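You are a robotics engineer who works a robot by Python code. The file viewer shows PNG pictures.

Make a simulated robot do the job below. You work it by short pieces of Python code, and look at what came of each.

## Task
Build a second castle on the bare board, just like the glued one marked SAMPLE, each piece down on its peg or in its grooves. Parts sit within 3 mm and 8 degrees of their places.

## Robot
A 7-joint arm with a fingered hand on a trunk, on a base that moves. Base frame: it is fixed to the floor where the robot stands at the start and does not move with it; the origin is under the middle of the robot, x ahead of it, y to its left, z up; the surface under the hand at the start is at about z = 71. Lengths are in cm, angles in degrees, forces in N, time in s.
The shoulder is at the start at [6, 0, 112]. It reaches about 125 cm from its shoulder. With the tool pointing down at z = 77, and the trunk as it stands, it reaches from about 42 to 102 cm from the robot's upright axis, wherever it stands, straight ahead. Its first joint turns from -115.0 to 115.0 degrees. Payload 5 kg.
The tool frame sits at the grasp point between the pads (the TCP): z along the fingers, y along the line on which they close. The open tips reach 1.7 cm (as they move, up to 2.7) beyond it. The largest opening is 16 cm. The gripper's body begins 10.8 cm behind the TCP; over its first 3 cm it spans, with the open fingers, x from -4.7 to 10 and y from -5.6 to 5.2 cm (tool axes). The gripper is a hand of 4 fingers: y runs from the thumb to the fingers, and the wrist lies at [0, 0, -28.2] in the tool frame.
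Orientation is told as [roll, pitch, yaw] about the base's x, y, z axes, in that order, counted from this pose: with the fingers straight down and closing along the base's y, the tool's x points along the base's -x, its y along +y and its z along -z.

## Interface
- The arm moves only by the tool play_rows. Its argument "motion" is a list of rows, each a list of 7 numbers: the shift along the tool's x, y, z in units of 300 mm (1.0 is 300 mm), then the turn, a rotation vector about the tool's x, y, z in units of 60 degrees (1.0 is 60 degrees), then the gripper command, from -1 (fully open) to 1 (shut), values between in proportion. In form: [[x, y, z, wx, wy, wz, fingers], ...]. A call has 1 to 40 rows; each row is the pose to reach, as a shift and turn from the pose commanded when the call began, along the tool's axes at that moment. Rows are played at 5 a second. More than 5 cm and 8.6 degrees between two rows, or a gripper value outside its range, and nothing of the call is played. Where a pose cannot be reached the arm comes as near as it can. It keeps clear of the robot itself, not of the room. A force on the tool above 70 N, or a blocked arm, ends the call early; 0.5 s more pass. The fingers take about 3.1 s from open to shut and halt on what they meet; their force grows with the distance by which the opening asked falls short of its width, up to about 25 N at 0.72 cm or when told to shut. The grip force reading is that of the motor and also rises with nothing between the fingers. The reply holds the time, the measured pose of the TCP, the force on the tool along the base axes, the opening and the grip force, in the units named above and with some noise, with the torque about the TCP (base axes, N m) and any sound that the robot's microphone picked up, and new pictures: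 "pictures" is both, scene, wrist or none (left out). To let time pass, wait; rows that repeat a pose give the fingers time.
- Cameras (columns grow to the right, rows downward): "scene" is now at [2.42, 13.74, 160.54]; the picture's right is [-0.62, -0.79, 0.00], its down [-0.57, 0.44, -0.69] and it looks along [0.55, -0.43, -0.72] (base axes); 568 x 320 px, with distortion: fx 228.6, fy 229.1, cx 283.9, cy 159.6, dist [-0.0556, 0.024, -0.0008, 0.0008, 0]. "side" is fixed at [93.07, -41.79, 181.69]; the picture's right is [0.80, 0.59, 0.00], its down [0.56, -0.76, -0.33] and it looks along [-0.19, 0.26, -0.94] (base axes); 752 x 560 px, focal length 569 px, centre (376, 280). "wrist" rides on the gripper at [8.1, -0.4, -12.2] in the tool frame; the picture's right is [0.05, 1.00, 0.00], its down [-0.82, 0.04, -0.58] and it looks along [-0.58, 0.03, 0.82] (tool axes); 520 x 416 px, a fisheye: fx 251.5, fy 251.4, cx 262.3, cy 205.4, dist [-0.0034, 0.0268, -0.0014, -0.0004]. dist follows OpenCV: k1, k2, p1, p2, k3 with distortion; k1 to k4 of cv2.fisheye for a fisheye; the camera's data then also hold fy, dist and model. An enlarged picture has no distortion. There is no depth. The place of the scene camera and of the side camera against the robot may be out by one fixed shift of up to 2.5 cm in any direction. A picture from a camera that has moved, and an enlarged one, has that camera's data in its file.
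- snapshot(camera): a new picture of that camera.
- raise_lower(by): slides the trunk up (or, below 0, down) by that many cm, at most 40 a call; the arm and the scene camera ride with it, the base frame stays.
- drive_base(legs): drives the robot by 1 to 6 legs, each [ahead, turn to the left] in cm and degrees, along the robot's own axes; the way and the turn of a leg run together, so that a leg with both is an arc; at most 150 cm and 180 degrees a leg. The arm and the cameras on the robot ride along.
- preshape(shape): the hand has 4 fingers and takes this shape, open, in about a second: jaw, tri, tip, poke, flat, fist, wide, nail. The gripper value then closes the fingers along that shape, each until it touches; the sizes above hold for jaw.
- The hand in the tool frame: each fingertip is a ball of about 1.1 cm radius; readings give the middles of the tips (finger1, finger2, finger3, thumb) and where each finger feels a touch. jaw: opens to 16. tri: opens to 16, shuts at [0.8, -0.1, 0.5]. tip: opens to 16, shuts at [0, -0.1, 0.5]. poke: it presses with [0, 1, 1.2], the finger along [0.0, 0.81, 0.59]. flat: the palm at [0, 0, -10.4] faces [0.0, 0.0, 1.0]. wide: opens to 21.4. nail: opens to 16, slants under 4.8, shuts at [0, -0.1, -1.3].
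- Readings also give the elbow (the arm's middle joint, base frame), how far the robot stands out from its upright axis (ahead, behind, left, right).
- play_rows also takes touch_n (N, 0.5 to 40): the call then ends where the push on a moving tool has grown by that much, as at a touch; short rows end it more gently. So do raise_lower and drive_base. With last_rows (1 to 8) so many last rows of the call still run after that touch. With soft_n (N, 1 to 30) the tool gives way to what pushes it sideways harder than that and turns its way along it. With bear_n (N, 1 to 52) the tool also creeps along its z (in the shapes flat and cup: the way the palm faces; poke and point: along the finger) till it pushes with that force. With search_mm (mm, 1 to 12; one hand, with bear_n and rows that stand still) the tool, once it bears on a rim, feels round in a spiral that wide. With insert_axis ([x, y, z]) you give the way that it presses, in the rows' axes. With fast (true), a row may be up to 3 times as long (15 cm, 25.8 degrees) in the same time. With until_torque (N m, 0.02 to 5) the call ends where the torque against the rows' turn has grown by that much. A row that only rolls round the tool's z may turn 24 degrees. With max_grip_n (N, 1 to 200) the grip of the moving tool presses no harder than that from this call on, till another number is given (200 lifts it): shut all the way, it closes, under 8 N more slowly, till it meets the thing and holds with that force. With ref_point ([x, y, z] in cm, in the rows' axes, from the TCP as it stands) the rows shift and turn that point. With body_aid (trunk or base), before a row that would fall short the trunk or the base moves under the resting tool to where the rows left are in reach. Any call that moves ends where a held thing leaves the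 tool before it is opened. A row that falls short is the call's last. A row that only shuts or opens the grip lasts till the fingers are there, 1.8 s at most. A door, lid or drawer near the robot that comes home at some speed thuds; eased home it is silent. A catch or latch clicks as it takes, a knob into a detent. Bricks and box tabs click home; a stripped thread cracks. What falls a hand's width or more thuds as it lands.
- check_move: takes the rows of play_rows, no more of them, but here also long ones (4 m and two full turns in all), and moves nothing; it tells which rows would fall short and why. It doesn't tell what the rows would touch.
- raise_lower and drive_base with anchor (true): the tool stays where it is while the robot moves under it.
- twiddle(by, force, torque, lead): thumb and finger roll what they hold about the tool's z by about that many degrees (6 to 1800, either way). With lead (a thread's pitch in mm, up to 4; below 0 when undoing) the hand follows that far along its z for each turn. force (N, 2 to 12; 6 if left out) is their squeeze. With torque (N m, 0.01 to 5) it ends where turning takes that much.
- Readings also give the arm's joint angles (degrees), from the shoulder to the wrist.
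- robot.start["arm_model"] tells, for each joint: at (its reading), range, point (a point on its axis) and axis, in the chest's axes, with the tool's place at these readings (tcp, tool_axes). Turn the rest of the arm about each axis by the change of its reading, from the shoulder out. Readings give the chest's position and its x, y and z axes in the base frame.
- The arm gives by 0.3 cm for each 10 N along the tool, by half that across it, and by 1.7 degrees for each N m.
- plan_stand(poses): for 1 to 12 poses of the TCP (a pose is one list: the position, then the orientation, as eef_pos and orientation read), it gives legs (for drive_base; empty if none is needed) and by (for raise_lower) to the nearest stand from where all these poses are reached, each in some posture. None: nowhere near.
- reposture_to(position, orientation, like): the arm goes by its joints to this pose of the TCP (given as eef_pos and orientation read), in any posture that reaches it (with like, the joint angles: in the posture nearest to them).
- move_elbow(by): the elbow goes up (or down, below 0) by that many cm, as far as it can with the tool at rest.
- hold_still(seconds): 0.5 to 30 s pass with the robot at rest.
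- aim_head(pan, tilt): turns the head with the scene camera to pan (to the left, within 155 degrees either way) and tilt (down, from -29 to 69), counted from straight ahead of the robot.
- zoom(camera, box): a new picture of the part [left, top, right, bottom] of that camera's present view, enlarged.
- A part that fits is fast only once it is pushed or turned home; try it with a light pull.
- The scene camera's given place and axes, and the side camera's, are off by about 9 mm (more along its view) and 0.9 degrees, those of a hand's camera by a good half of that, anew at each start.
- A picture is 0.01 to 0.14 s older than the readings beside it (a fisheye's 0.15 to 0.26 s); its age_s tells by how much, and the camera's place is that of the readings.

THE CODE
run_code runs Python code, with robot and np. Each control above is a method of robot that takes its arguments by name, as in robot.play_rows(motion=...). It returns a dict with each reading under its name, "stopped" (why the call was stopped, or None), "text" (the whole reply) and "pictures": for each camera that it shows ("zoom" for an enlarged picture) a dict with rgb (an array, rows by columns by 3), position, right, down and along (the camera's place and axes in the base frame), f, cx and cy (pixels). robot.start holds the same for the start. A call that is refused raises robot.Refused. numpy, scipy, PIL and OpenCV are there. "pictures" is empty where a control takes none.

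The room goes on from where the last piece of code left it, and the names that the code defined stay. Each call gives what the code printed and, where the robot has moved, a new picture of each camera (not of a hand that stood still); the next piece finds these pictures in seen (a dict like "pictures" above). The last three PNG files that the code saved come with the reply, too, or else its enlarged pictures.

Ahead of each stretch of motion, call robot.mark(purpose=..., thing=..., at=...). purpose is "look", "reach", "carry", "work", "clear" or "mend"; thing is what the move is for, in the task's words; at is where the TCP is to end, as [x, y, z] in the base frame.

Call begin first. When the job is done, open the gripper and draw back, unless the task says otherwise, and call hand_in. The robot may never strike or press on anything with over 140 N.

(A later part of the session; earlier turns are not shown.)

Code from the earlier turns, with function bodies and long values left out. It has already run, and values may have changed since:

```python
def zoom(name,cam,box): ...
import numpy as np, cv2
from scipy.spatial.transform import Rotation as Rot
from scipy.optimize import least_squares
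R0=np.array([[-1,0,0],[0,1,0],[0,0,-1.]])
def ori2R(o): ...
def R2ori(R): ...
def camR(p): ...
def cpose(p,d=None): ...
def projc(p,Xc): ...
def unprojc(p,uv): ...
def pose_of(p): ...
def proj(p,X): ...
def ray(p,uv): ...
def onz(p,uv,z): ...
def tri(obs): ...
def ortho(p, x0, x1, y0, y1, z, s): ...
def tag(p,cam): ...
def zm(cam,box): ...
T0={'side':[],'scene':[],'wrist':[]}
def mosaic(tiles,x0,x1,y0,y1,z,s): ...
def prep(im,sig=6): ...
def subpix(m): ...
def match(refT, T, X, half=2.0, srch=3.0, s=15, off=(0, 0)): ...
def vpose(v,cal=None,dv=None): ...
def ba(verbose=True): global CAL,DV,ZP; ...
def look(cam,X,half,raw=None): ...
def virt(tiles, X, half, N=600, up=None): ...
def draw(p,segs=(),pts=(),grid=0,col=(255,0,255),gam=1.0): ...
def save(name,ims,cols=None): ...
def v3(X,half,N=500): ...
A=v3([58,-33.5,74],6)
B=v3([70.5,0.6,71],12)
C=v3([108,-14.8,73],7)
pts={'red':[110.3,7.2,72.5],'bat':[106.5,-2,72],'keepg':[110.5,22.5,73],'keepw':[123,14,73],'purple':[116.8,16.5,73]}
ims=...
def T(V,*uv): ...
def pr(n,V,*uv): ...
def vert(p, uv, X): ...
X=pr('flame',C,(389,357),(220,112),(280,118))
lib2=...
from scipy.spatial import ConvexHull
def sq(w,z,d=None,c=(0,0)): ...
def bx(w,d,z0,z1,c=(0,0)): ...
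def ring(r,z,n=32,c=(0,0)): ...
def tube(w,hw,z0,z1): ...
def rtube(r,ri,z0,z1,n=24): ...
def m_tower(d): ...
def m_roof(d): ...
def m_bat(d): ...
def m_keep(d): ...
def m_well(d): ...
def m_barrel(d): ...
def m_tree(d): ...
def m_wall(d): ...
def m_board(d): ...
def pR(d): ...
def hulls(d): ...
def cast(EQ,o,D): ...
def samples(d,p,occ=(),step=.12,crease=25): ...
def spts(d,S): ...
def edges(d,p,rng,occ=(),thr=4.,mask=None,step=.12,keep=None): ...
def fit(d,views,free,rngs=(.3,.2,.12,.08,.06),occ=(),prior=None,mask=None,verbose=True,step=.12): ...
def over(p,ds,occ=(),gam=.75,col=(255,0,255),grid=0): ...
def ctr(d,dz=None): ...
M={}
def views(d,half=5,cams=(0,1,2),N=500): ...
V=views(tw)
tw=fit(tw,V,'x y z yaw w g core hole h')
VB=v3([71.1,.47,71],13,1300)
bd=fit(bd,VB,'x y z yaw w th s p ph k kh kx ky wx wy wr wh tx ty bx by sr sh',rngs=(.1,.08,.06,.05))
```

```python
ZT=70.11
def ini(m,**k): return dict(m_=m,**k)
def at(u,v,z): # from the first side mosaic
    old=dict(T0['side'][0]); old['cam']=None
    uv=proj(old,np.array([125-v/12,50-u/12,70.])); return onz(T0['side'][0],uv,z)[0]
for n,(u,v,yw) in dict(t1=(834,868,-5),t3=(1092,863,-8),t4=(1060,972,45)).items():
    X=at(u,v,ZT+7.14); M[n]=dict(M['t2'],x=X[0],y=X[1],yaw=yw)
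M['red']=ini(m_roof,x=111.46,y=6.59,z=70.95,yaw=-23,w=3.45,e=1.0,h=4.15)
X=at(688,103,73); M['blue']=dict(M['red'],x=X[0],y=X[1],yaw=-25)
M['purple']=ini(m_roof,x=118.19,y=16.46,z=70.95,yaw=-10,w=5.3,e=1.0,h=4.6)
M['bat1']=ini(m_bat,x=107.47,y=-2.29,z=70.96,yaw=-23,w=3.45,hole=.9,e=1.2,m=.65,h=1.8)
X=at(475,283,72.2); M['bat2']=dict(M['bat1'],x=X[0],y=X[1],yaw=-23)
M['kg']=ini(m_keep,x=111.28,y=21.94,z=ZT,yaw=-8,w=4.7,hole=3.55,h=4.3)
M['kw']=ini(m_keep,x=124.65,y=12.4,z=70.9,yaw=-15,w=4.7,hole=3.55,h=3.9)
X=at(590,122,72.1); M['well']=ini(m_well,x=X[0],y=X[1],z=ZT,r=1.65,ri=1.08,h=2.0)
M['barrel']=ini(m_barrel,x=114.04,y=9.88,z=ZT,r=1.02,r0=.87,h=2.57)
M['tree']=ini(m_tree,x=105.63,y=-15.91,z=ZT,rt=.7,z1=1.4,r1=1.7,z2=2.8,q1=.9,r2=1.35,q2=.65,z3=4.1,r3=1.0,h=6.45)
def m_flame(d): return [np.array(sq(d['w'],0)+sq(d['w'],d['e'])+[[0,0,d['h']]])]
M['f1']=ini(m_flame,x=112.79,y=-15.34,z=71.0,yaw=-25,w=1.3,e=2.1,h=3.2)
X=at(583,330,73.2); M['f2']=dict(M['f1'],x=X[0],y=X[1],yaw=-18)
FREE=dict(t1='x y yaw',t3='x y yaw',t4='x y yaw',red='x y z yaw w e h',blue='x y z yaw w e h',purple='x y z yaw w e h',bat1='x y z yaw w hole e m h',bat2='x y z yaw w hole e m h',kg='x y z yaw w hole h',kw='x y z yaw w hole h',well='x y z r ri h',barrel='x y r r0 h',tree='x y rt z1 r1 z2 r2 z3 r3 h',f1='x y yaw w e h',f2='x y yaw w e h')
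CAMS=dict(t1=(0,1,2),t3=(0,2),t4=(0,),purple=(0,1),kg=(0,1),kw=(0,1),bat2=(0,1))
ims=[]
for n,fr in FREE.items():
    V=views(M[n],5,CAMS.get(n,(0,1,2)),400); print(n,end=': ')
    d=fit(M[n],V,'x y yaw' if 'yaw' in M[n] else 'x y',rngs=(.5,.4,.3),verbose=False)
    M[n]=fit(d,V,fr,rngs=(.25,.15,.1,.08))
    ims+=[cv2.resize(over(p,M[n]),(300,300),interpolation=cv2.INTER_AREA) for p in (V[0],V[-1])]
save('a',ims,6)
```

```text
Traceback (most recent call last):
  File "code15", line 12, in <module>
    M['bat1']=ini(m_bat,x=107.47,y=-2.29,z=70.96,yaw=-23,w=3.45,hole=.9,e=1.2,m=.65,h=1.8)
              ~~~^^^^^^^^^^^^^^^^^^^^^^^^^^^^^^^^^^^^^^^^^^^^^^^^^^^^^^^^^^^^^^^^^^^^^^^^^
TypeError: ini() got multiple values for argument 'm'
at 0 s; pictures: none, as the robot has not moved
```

```python
def ini(mm,**k): return dict(m_=mm,**k)
M['bat1']=ini(m_bat,x=107.47,y=-2.29,z=70.96,yaw=-23,w=3.45,hole=.9,e=1.2,m=.65,h=1.8)
X=at(475,283,72.2); M['bat2']=dict(M['bat1'],x=X[0],y=X[1],yaw=-23)
M['kg']=ini(m_keep,x=111.28,y=21.94,z=ZT,yaw=-8,w=4.7,hole=3.55,h=4.3)
M['kw']=ini(m_keep,x=124.65,y=12.4,z=70.9,yaw=-15,w=4.7,hole=3.55,h=3.9)
X=at(590,122,72.1); M['well']=ini(m_well,x=X[0],y=X[1],z=ZT,r=1.65,ri=1.08,h=2.0)
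M['barrel']=ini(m_barrel,x=114.04,y=9.88,z=ZT,r=1.02,r0=.87,h=2.57)
M['tree']=ini(m_tree,x=105.63,y=-15.91,z=ZT,rt=.7,z1=1.4,r1=1.7,z2=2.8,q1=.9,r2=1.35,q2=.65,z3=4.1,r3=1.0,h=6.45)
def m_flame(d): return [np.array(sq(d['w'],0)+sq(d['w'],d['e'])+[[0,0,d['h']]])]
M['f1']=ini(m_flame,x=112.79,y=-15.34,z=71.0,yaw=-25,w=1.3,e=2.1,h=3.2)
X=at(583,330,73.2); M['f2']=dict(M['f1'],x=X[0],y=X[1],yaw=-18)
FREE=dict(t1='x y yaw',t3='x y yaw',t4='x y yaw',red='x y z yaw w e h',blue='x y z yaw w e h',purple='x y z yaw w e h',bat1='x y z yaw w hole e m h',bat2='x y z yaw w hole e m h',kg='x y z yaw w hole h',kw='x y z yaw w hole h',well='x y z r ri h',barrel='x y r r0 h',tree='x y rt z1 r1 z2 r2 z3 r3 h',f1='x y yaw w e h',f2='x y yaw w e h')
CAMS=dict(t1=(0,1,2),t3=(0,2),t4=(0,),purple=(0,1),kg=(0,1),kw=(0,1),bat2=(0,1))
ims=[]
for n,fr in FREE.items():
    V=views(M[n],5,CAMS.get(n,(0,1,2)),400); print(n,end=': ')
    d=fit(M[n],V,'x y yaw' if 'yaw' in M[n] else 'x y',rngs=(.5,.4,.3),verbose=False)
    M[n]=fit(d,V,fr,rngs=(.25,.15,.1,.08))
    ims+=[cv2.resize(over(p,M[n]),(300,300),interpolation=cv2.INTER_AREA) for p in (V[0],V[-1])]
save('a',ims,6)
```

```text
t1: x=56.46 y=-19.60 yaw=-3.97 | side n605 med0.010 scene n546 med0.014 wrist n578 med0.014
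t3: x=57.08 y=-40.00 yaw=-15.31 | side n577 med0.008 wrist n420 med0.008
t4: x=48.54 y=-37.42 yaw=45.61 | side n610 med0.006
red: x=111.41 y=6.59 z=70.92 yaw=-23.96 w=3.45 e=0.99 h=4.28 | side n301 med0.013 scene n268 med0.012 wrist n217 med0.008
blue: x=116.82 y=-6.42 z=70.95 yaw=-23.57 w=3.46 e=0.99 h=4.26 | side n301 med0.013 scene n264 med0.012 wrist n217 med0.008
purple: x=118.15 y=16.48 z=70.93 yaw=-9.79 w=5.28 e=0.98 h=4.63 | side n428 med0.011 scene n365 med0.011
bat1: x=107.47 y=-2.29 z=70.96 yaw=-23.75 w=3.47 hole=1.09 e=1.20 m=0.71 h=1.79 | side n330 med0.007 scene n306 med0.011 wrist n316 med0.006
bat2: x=102.05 y=10.72 z=70.95 yaw=-23.77 w=3.48 hole=1.09 e=1.20 m=0.71 h=1.79 | side n330 med0.005 scene n314 med0.008
kg: x=111.30 y=21.98 z=70.13 yaw=-8.00 w=4.71 hole=3.54 h=4.26 | side n603 med0.005 scene n558 med0.006
kw: x=124.69 y=12.41 z=70.95 yaw=-15.71 w=4.71 hole=3.54 h=3.83 | side n578 med0.005 scene n529 med0.010
well: x=115.13 y=1.79 z=70.16 r=1.64 ri=1.05 h=1.80 | side n229 med0.006 scene n203 med0.012 wrist n208 med0.005
barrel: x=114.07 y=9.90 r=1.03 r0=0.91 h=2.53 | side n74 med0.007 scene n70 med0.008 wrist n57 med0.011
tree: x=105.62 y=-15.91 rt=0.69 z1=1.66 r1=1.74 z2=3.02 r2=1.37 z3=4.36 r3=1.01 h=6.40 | side n141 med0.009 scene n165 med0.011 wrist n166 med0.009
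f1: x=112.90 y=-15.29 yaw=-24.03 w=1.32 e=1.75 h=3.13 | side n123 med0.010 scene n110 med0.016 wrist n98 med0.012
f2: x=98.13 y=1.83 yaw=-23.67 w=1.32 e=1.72 h=3.14 | side n119 med0.009 scene n105 med0.021 wrist n90 med0.020
at 0 s; pictures: a.png
```

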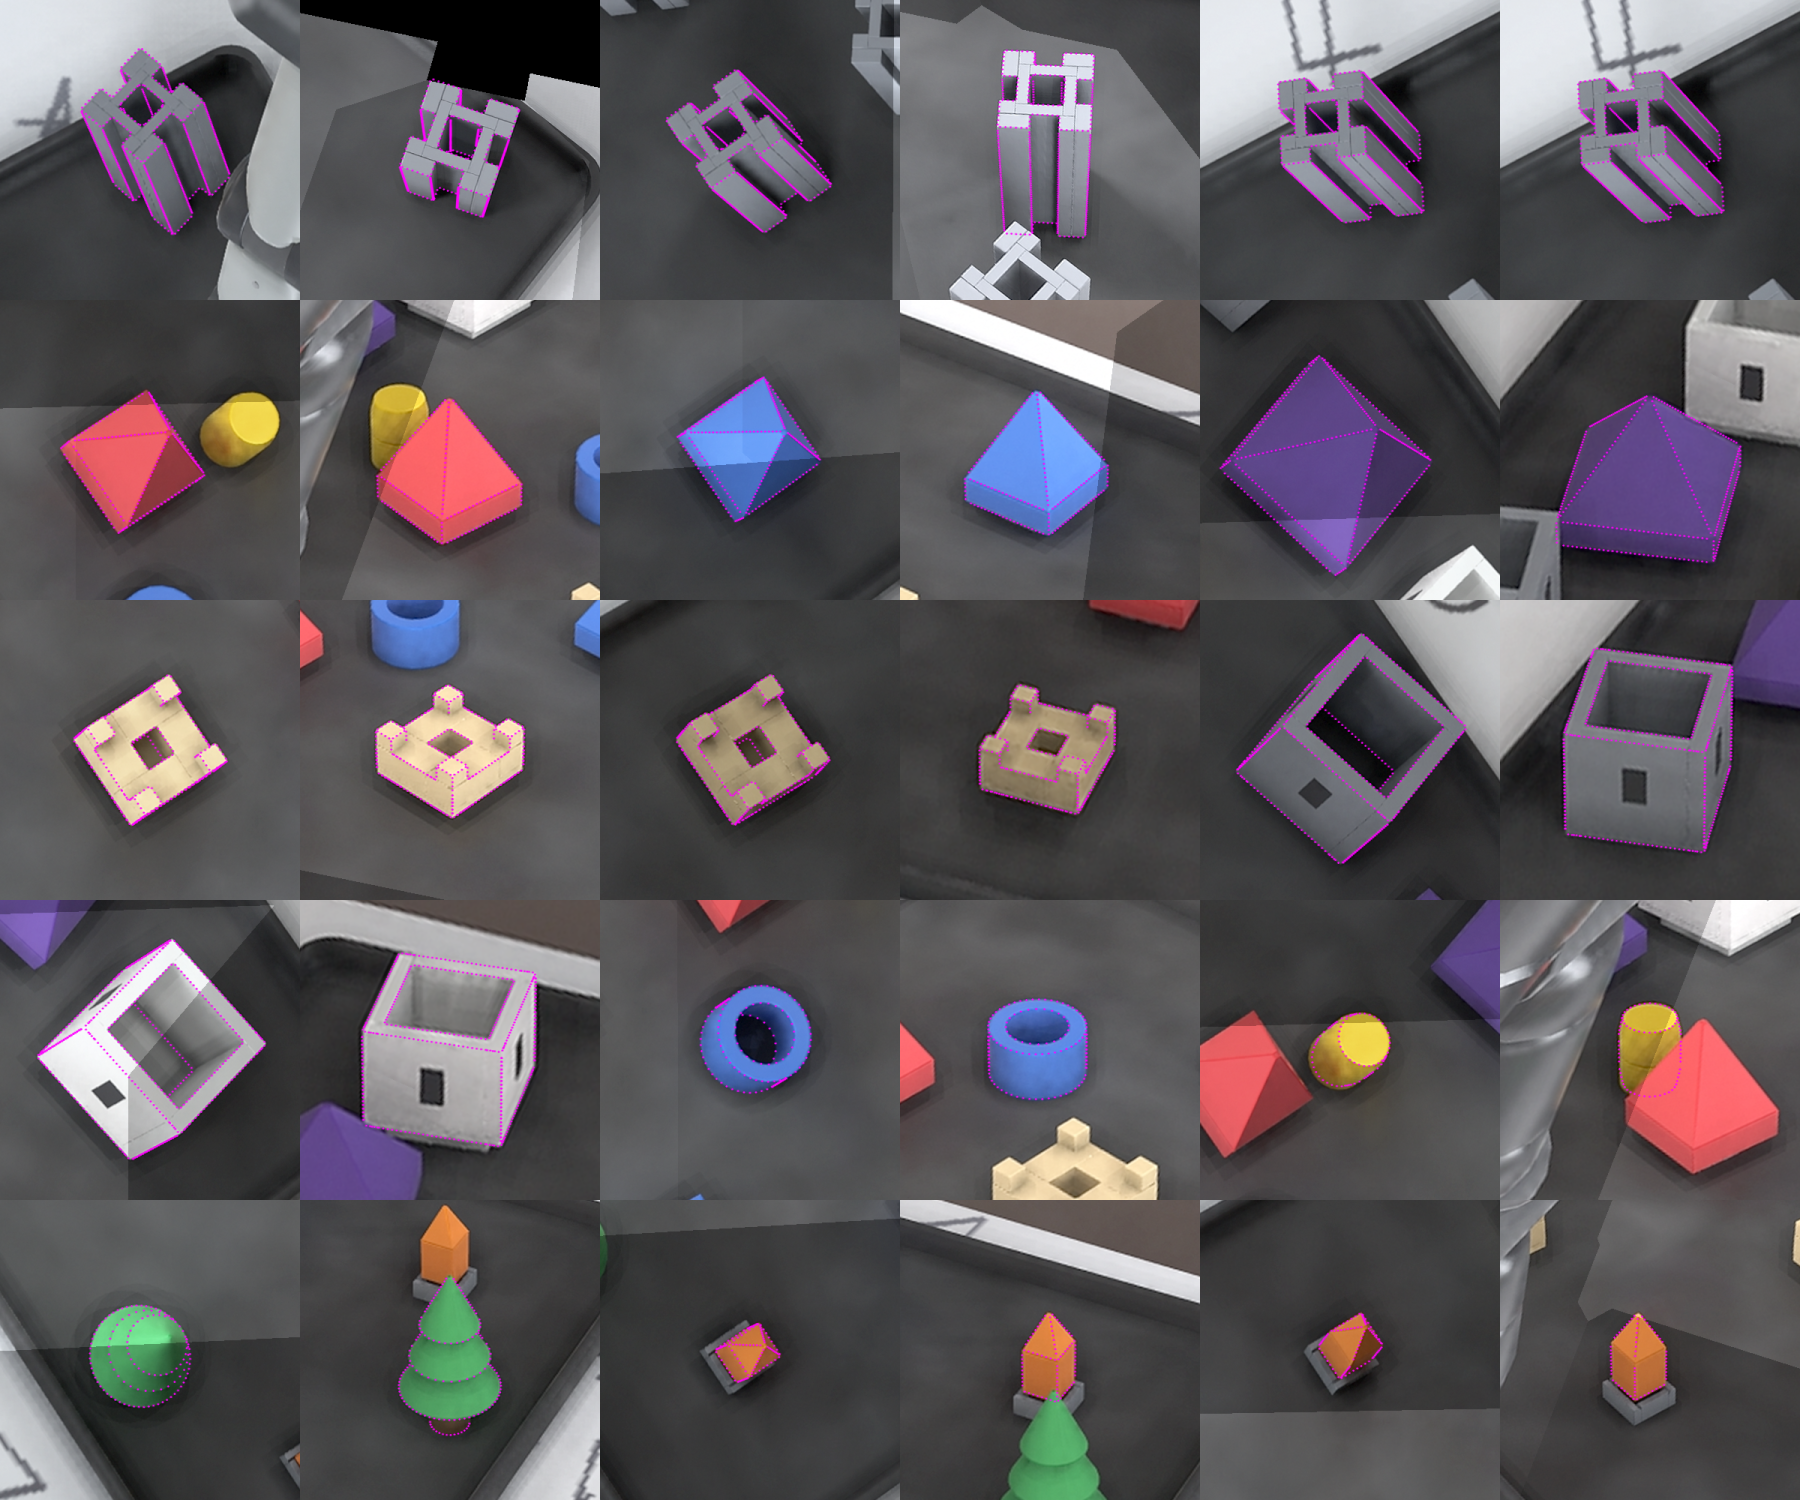

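```python
ims=[]
WC=dict(green=at(990,557,73),tan=at(1072,594,74.5),brown=at(1154,630,74.5),white=at(1235,667,74.5))
for n,X in WC.items():
    X=X.copy(); X[2]=72.5; print(n,X)
    ims+=[draw(p,grid=50,gam=.7) for p in v3(X,8.5,500)]
save('a',ims[:6],3); save('b',ims[6:],3)
Vs=v3([79,27.5,75],17,900)
save('c',[draw(p,grid=50,gam=.8) for p in Vs[:2]])
```

```text
green [ 80.07 -31.51  72.5 ]
tan [ 77.37 -38.18  72.5 ]
brown [ 74.56 -44.71  72.5 ]
white [ 71.67 -51.16  72.5 ]
at 0 s; pictures: a.png, b.png, c.png
```

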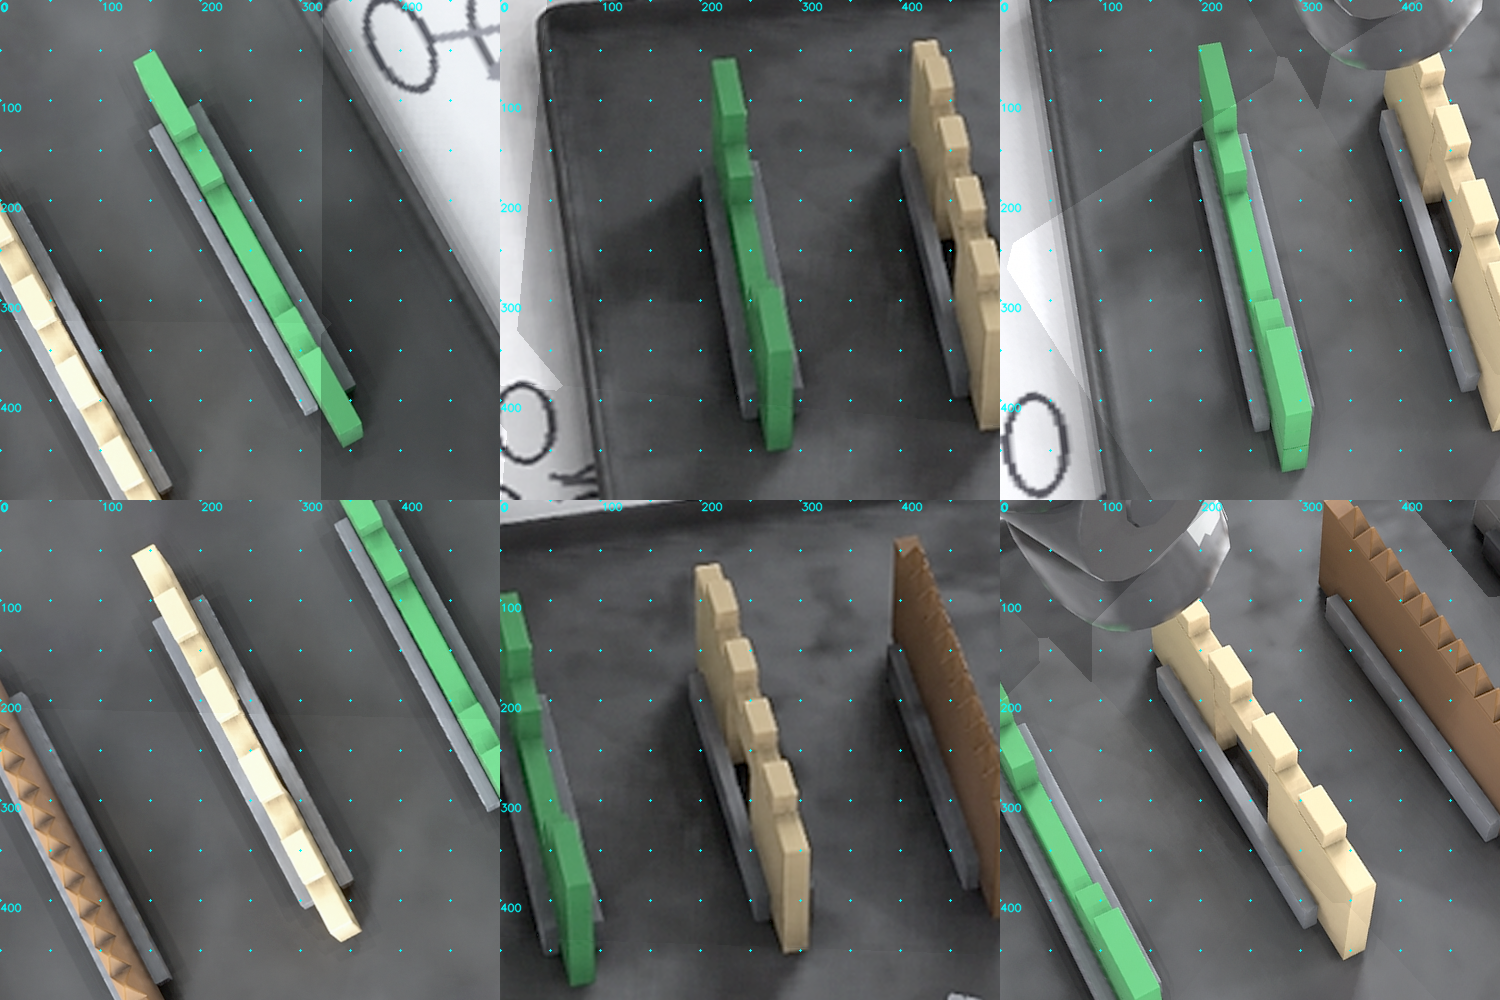

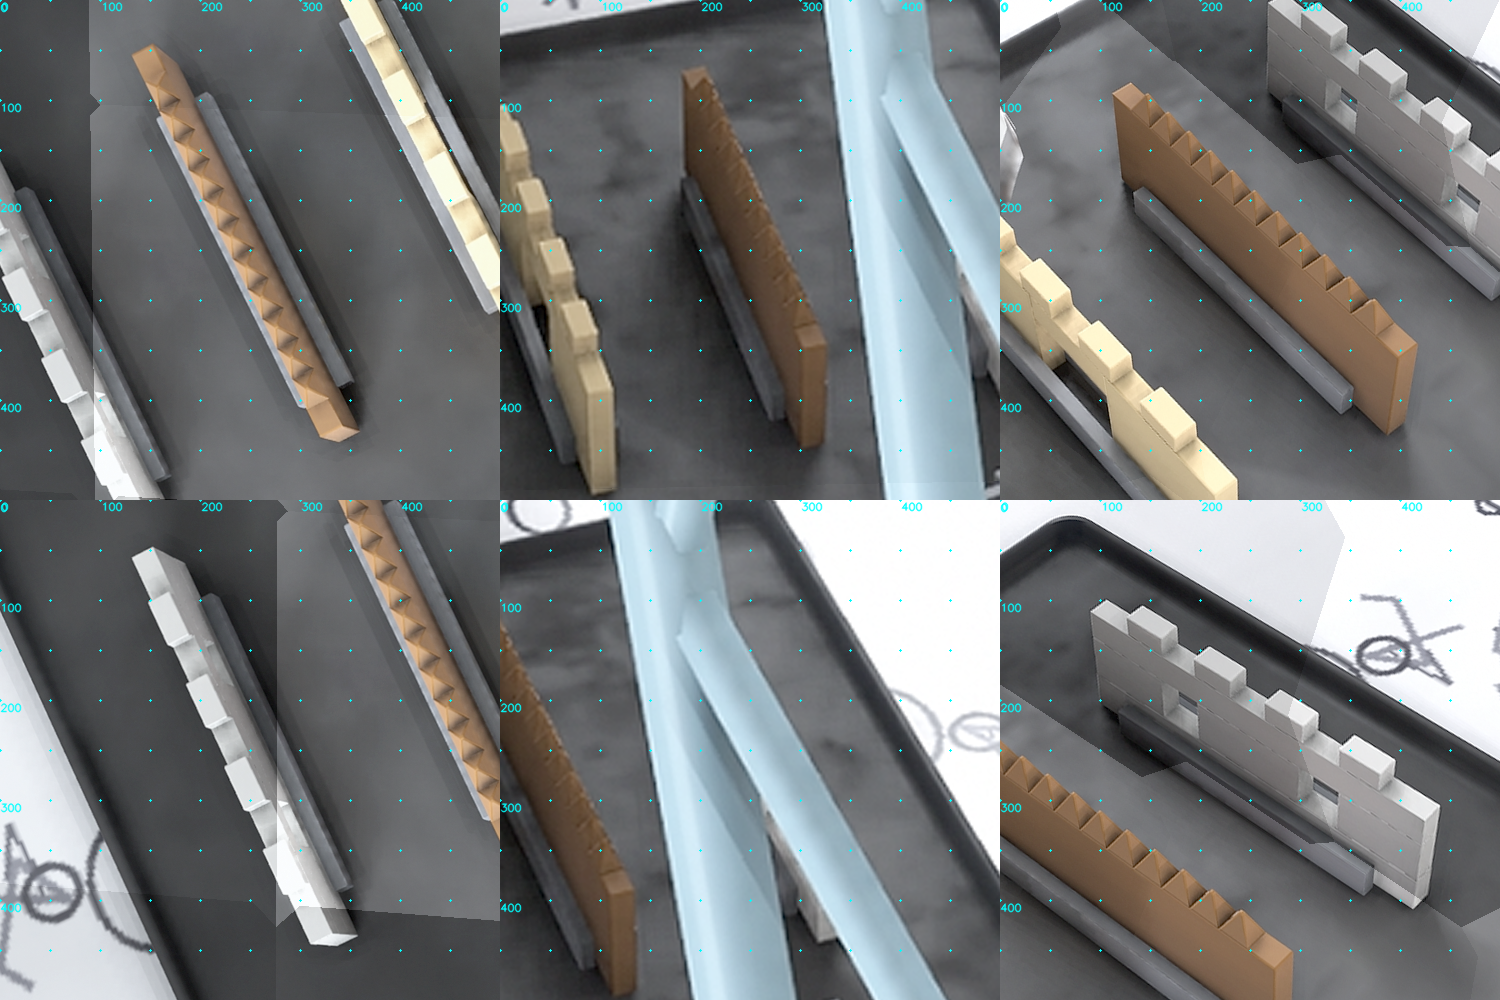

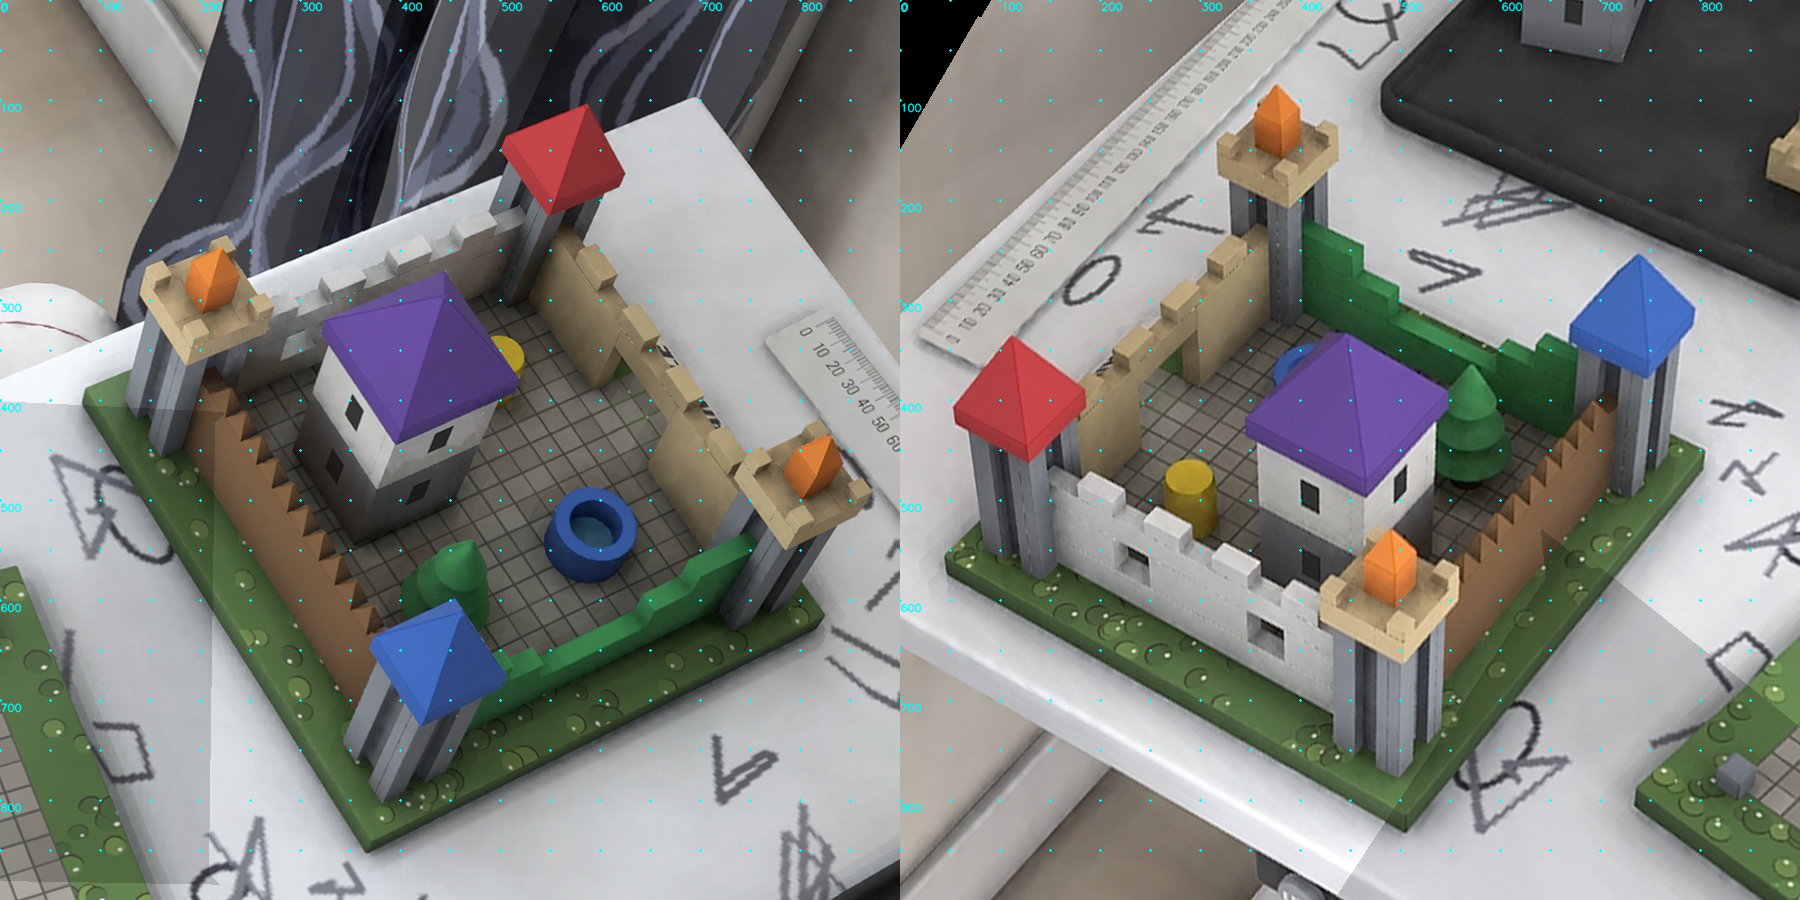

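```python
def merl(d): return [bx(d['mw'],d['t'],d['h']-.1,d['mh'],(k*d['mp'],0)) for k in(-1.5,-.5,.5,1.5)]
def m_white(d): return [bx(d['L'],d['t'],0,d['h'])]+merl(d)
def m_tan(d):
    w=(d['L']-d['gw'])/2; c=(d['L']+d['gw'])/4
    return [bx(w,d['t'],0,d['h'],(c,0)),bx(w,d['t'],0,d['h'],(-c,0)),bx(d['gw']+.2,d['t'],d['gh'],d['h'])]+merl(d)
def m_brown(d): return [bx(d['L'],d['t'],0,d['h'])]+[np.array(sq(d['mp'],d['h']-.001,d['t'],(k*d['mp'],0))+[[k*d['mp'],0,d['mh']]]) for k in np.arange(12)-5.5]
def m_green(d):
    o=[bx(d['L'],d['t'],0,d['h0'])]
    for s in(1,-1): o+=[bx(d['L']/2-d['a1'],d['t'],0,d['h1'],(s*(d['L']/2+d['a1'])/2,0)),bx(d['L']/2-d['a2'],d['t'],0,d['h'],(s*(d['L']/2+d['a2'])/2,0))]
    return o
def m_rail(d): return [bx(10.8,.5,0,1.0,(0,s*.72)) for s in(1,-1)]
base=dict(z=ZT,yaw=-23.8,L=14.35,t=.8,h=4.5)
M['white']=ini(m_white,x=71.67,y=-51.16,**base,mw=1.5,mp=2.85,mh=5.3)
M['tan']=ini(m_tan,x=77.37,y=-38.18,**base,mw=1.5,mp=2.85,mh=5.3,gw=3.7,gh=3.0)
M['brown']=ini(m_brown,x=74.56,y=-44.71,**base,mp=.95,mh=5.3)
M['green']=ini(m_green,x=80.07,y=-31.51,**base,h0=2.5,h1=3.5,a1=2.5,a2=4.3)
FREE.update(white='x y yaw L t h mw mp mh',tan='x y yaw L t h mw mp mh gw gh',brown='x y yaw L t h mp mh',green='x y yaw L t h h0 h1 a1 a2'); CAMS['white']=(0,2)
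ims=[]
for n in('green','tan','brown','white'):
    V=views(M[n],8.5,CAMS.get(n,(0,1,2)),700); print(n,end=': ')
    d=fit(M[n],V,'x y yaw h',rngs=(.5,.4,.3),verbose=False,occ=[dict(M[n],m_=m_rail)])
    M[n]=fit(d,V,FREE[n],rngs=(.4,.3,.2,.12,.08),occ=[dict(d,m_=m_rail)])
    ims+=[cv2.resize(over(p,M[n],occ=[dict(d,m_=m_rail)]),(450,450),interpolation=cv2.INTER_AREA) for p in (V[0],V[-1])]
save('a',ims,4)
def place(bd,n):
    s=bd['s']; th=M['t2']['h']
    L=dict(A=(-s,s,0,0),B=(s,s,0,0),C=(s,-s,0,0),D=(-s,-s,0,0),tan=(-s,0,0,90),brown=(s,0,0,90),green=(0,s,0,0),white=(0,-s,0,0),
      red=(-s,-s,th,0),blue=(s,s,th,0),batA=(-s,s,th,0),batC=(s,-s,th,0),fA=(-s,s,th+M['bat1']['e'],0),fC=(s,-s,th+M['bat1']['e'],0),
      well=(bd['wx'],bd['wy'],0,0),tree=(bd['tx'],bd['ty'],0,0),barrel=(bd['bx'],bd['by'],0,0),kg=(bd['kx'],bd['ky'],0,0),kw=(bd['kx'],bd['ky'],M['kg']['h'],0),purple=(bd['kx'],bd['ky'],M['kg']['h']+M['kw']['h'],0))[n]
    src={'A':'t2','B':'t2','C':'t2','D':'t2','batA':'bat1','batC':'bat1','fA':'f1','fC':'f1'}.get(n,n)
    X=pR(bd)@np.array(L[:3])+[bd['x'],bd['y'],bd['z']]
    return dict(M[src],x=X[0],y=X[1],z=X[2],yaw=bd['yaw']+L[3],rx=0,ry=0)
ALL='A B C D tan brown green white red blue batA batC fA fC well tree barrel kg kw purple'.split()
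a,_=T(Vs[:2],(586,105),(112,336)); b,_=T(Vs[:2],(455,604),(739,254)); c=(a+b)/2; print(a,b,np.linalg.norm(a-b)/2**1.5)
sm=dict(M['board'],x=c[0],y=c[1],yaw=np.degrees(np.arctan2(*(b-a)[[1,0]]))-45); print(sm['yaw'])
ds=[place(sm,n) for n in ALL]
out=[]
for p in Vs[:2]:
    im=draw(p,gam=.8)
    for d in ds:
        P,_=spts(d,samples(d,p,[e for e in ds if e is not d and np.hypot(e['x']-d['x'],e['y']-d['y'])<17],.2))
        for u in ((proj(p,P)-.5)*16).round().astype(int): cv2.circle(im,(int(u[0]),int(u[1])),12,(255,0,255),-1,cv2.LINE_AA,4)
    out.append(im)
save('b',out)
```

```text
green: x=80.09 y=-31.55 yaw=-23.51 L=14.33 t=0.81 h=4.72 h0=2.00 h1=3.38 a1=2.57 a2=4.30 | side n721 med0.007 scene n563 med0.013 wrist n609 med0.006
tan: x=77.23 y=-38.10 yaw=-23.52 L=14.40 t=0.82 h=4.72 mw=1.60 mp=3.06 mh=5.53 gw=3.87 gh=3.50 | side n559 med0.007 scene n487 med0.013 wrist n446 med0.009
brown: x=74.36 y=-44.64 yaw=-23.50 L=14.42 t=0.80 h=4.82 mp=0.98 mh=5.63 | side n729 med0.010 scene n672 med0.023 wrist n541 med0.009
white: x=71.52 y=-51.20 yaw=-23.51 L=14.40 t=0.81 h=4.71 mw=1.58 mp=3.06 mh=5.52 | side n445 med0.004 wrist n437 med0.006
[75.97 39.24 82.24] [83.54 17.52 82.51] 8.131877756781401
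-115.78776176321989
at 0 s; pictures: a.png, b.png
```

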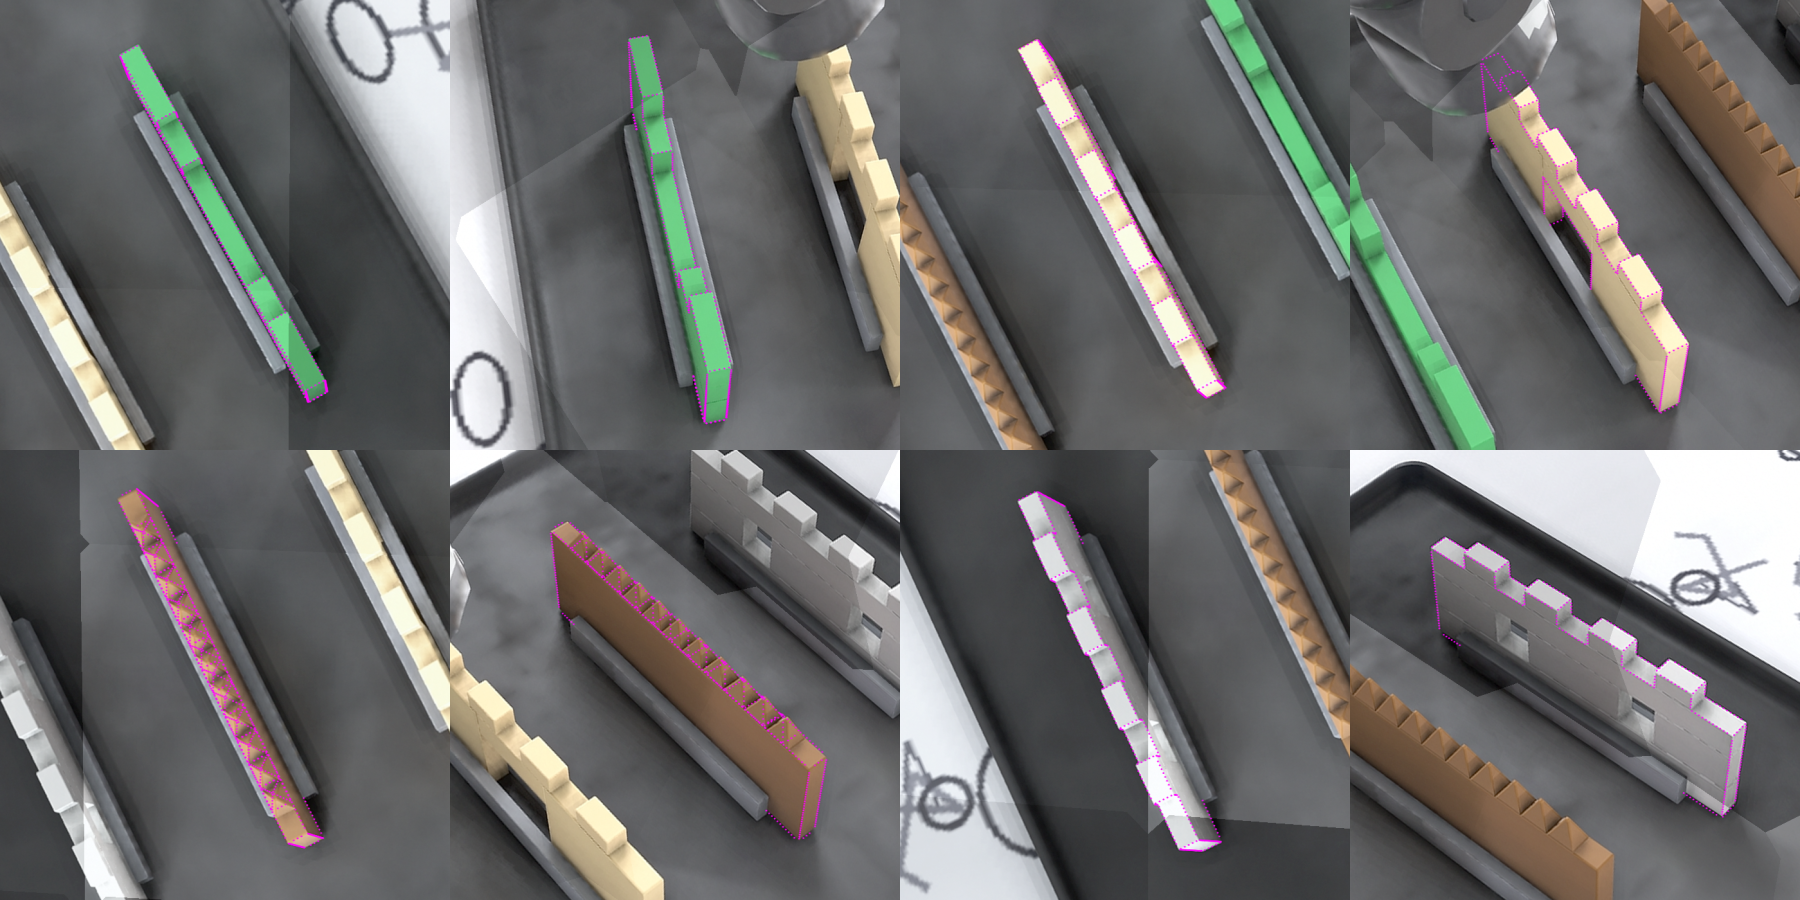

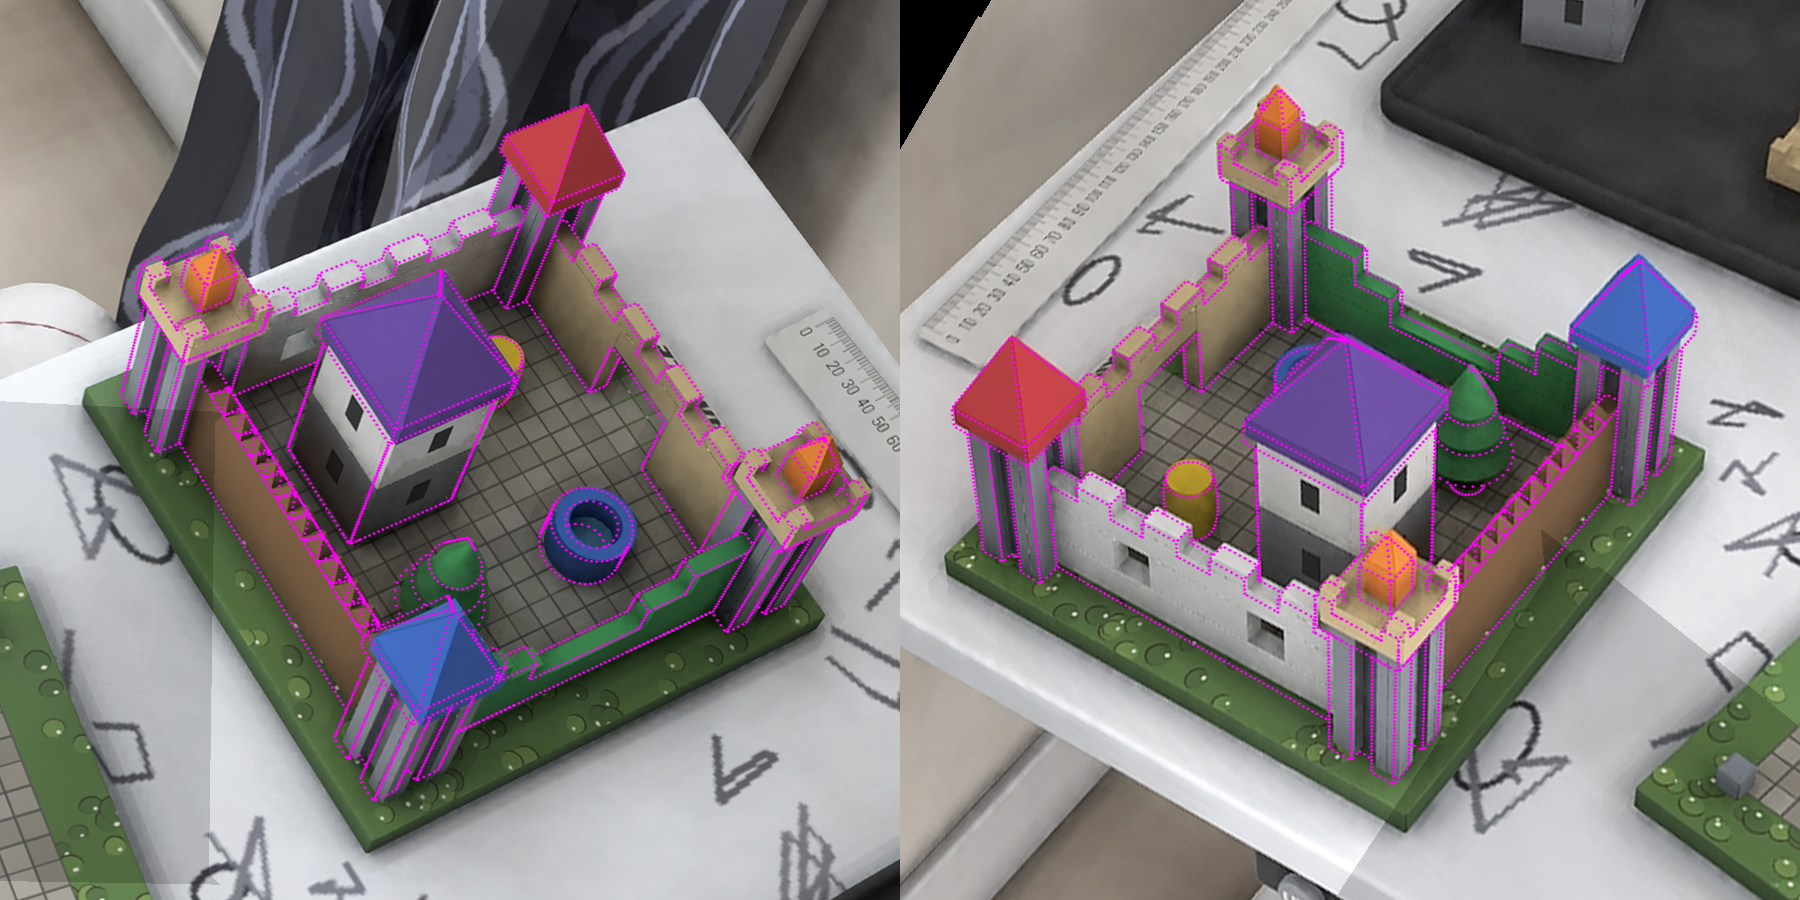

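```python
def grid_ortho(p,x0,x1,y0,y1,z,s,g=20):
    im=np.ascontiguousarray(ortho(p,x0,x1,y0,y1,z,s))
    for x in range(int(np.ceil(x0/g))*g,int(x1),g):
        for y in range(int(np.ceil(y0/g))*g,int(y1),g):
            u,v=int((y1-y)*s),int((x1-x)*s); cv2.circle(im,(u,v),2,(255,0,0),-1); cv2.putText(im,'%d,%d'%(x,y),(u+2,v-2),0,.33,(255,0,0),1,cv2.LINE_AA)
    return im
pf=zm('scene',[0,170,330,320]); pg=zm('side',[60,0,660,330])
save('a',[grid_ortho(pf,-40,140,-80,100,0,4.5),grid_ortho(pg,-40,140,-80,100,0,4.5)])
save('b',[zm('side',[0,0,400,300])['rgb']])
def rowto(X,R,X0,Rc,g=0):
    return [*(Rc.T@(np.array(X)-X0)/30),*(np.degrees(Rot.from_matrix(Rc.T@R).as_rotvec())/60),g]
X0=np.array([69.7,-17.9,98.1])
for r_ in (28,32,36,40,44,98,100,102):
    for z in (72,85):
        t=robot.check_move(motion=[rowto([r_,0,z],ori2R([0,0,0]),X0,R0)])['text']
        print(r_,z,t.split('fingertips')[0].strip())
print(robot.plan_stand(poses=[[124.7,12.4,74,0,0,-15],[111.3,22,73,0,0,-8],[59.7,-1.7,77,0,0,-34],[48.5,-37.4,76,0,0,-45],[71.5,-51.2,74,0,0,-23],[65.7,-.5,73,0,0,-34]])['text'])
```

```text
28 72 would fall short: row 1 (row 1: joint 4 at its end (1 is at the shoulder); short by 16.5 cm and 0.0 degrees; the last pose is in reach with the trunk moved by 20.0 cm; with body_aid the robot looks for a place from which the rows are in reach)
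28 85 would fall short: row 1 (row 1: joint 4 at its end (1 is at the shoulder); short by 14.8 cm and 0.0 degrees; the last pose is in reach with the trunk moved by -30.0 cm; with body_aid the robot looks for a place from which the rows are in reach)
32 72 would fall short: row 1 (row 1: joint 4 at its end (1 is at the shoulder); short by 11.9 cm and 0.0 degrees; the last pose is in reach with the trunk moved by 15.0 cm; with body_aid the robot looks for a place from which the rows are in reach)
32 85 would fall short: row 1 (row 1: joint 4 at its end (1 is at the shoulder); short by 10.9 cm and 0.0 degrees; the last pose is in reach with the trunk moved by -25.0 cm; with body_aid the robot looks for a place from which the rows are in reach)
36 72 would fall short: row 1 (row 1: joint 4 at its end (1 is at the shoulder); short by 6.4 cm and 0.0 degrees; the last pose is in reach with the trunk moved by 10.0 cm; with body_aid the robot looks for a place from which the rows are in reach)
36 85 would fall short: row 1 (row 1: joint 4 at its end (1 is at the shoulder); short by 6.6 cm and 0.0 degrees; the last pose is in reach with the trunk moved by -20.0 cm; with body_aid the robot looks for a place from which the rows are in reach)
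40 72 every row is in reach
40 85 would fall short: row 1 (row 1: joint 4 at its end (1 is at the shoulder); short by 2.2 cm and 0.0 degrees; the last pose is in reach with the trunk moved by -10.0 cm; with body_aid the robot looks for a place from which the rows are in reach)
44 72 every row is in reach
44 85 every row is in reach
98 72 every row is in reach
98 85 every row is in reach
100 72 every row is in reach
100 85 every row is in reach
102 72 would fall short: row 1 (row 1: the arm is stretched; short by 0.4 cm and 0.0 degrees; the last pose is in reach with the trunk moved by -5.0 cm; with body_aid the robot looks for a place from which the rows are in reach)
102 85 every row is in reach
legs: [[0.0, 9.5], [45.62, 0.0], [0.0, -9.5]]
by: 30.0
at 0 s; pictures: scene, wrist, side, a.png, b.png
```

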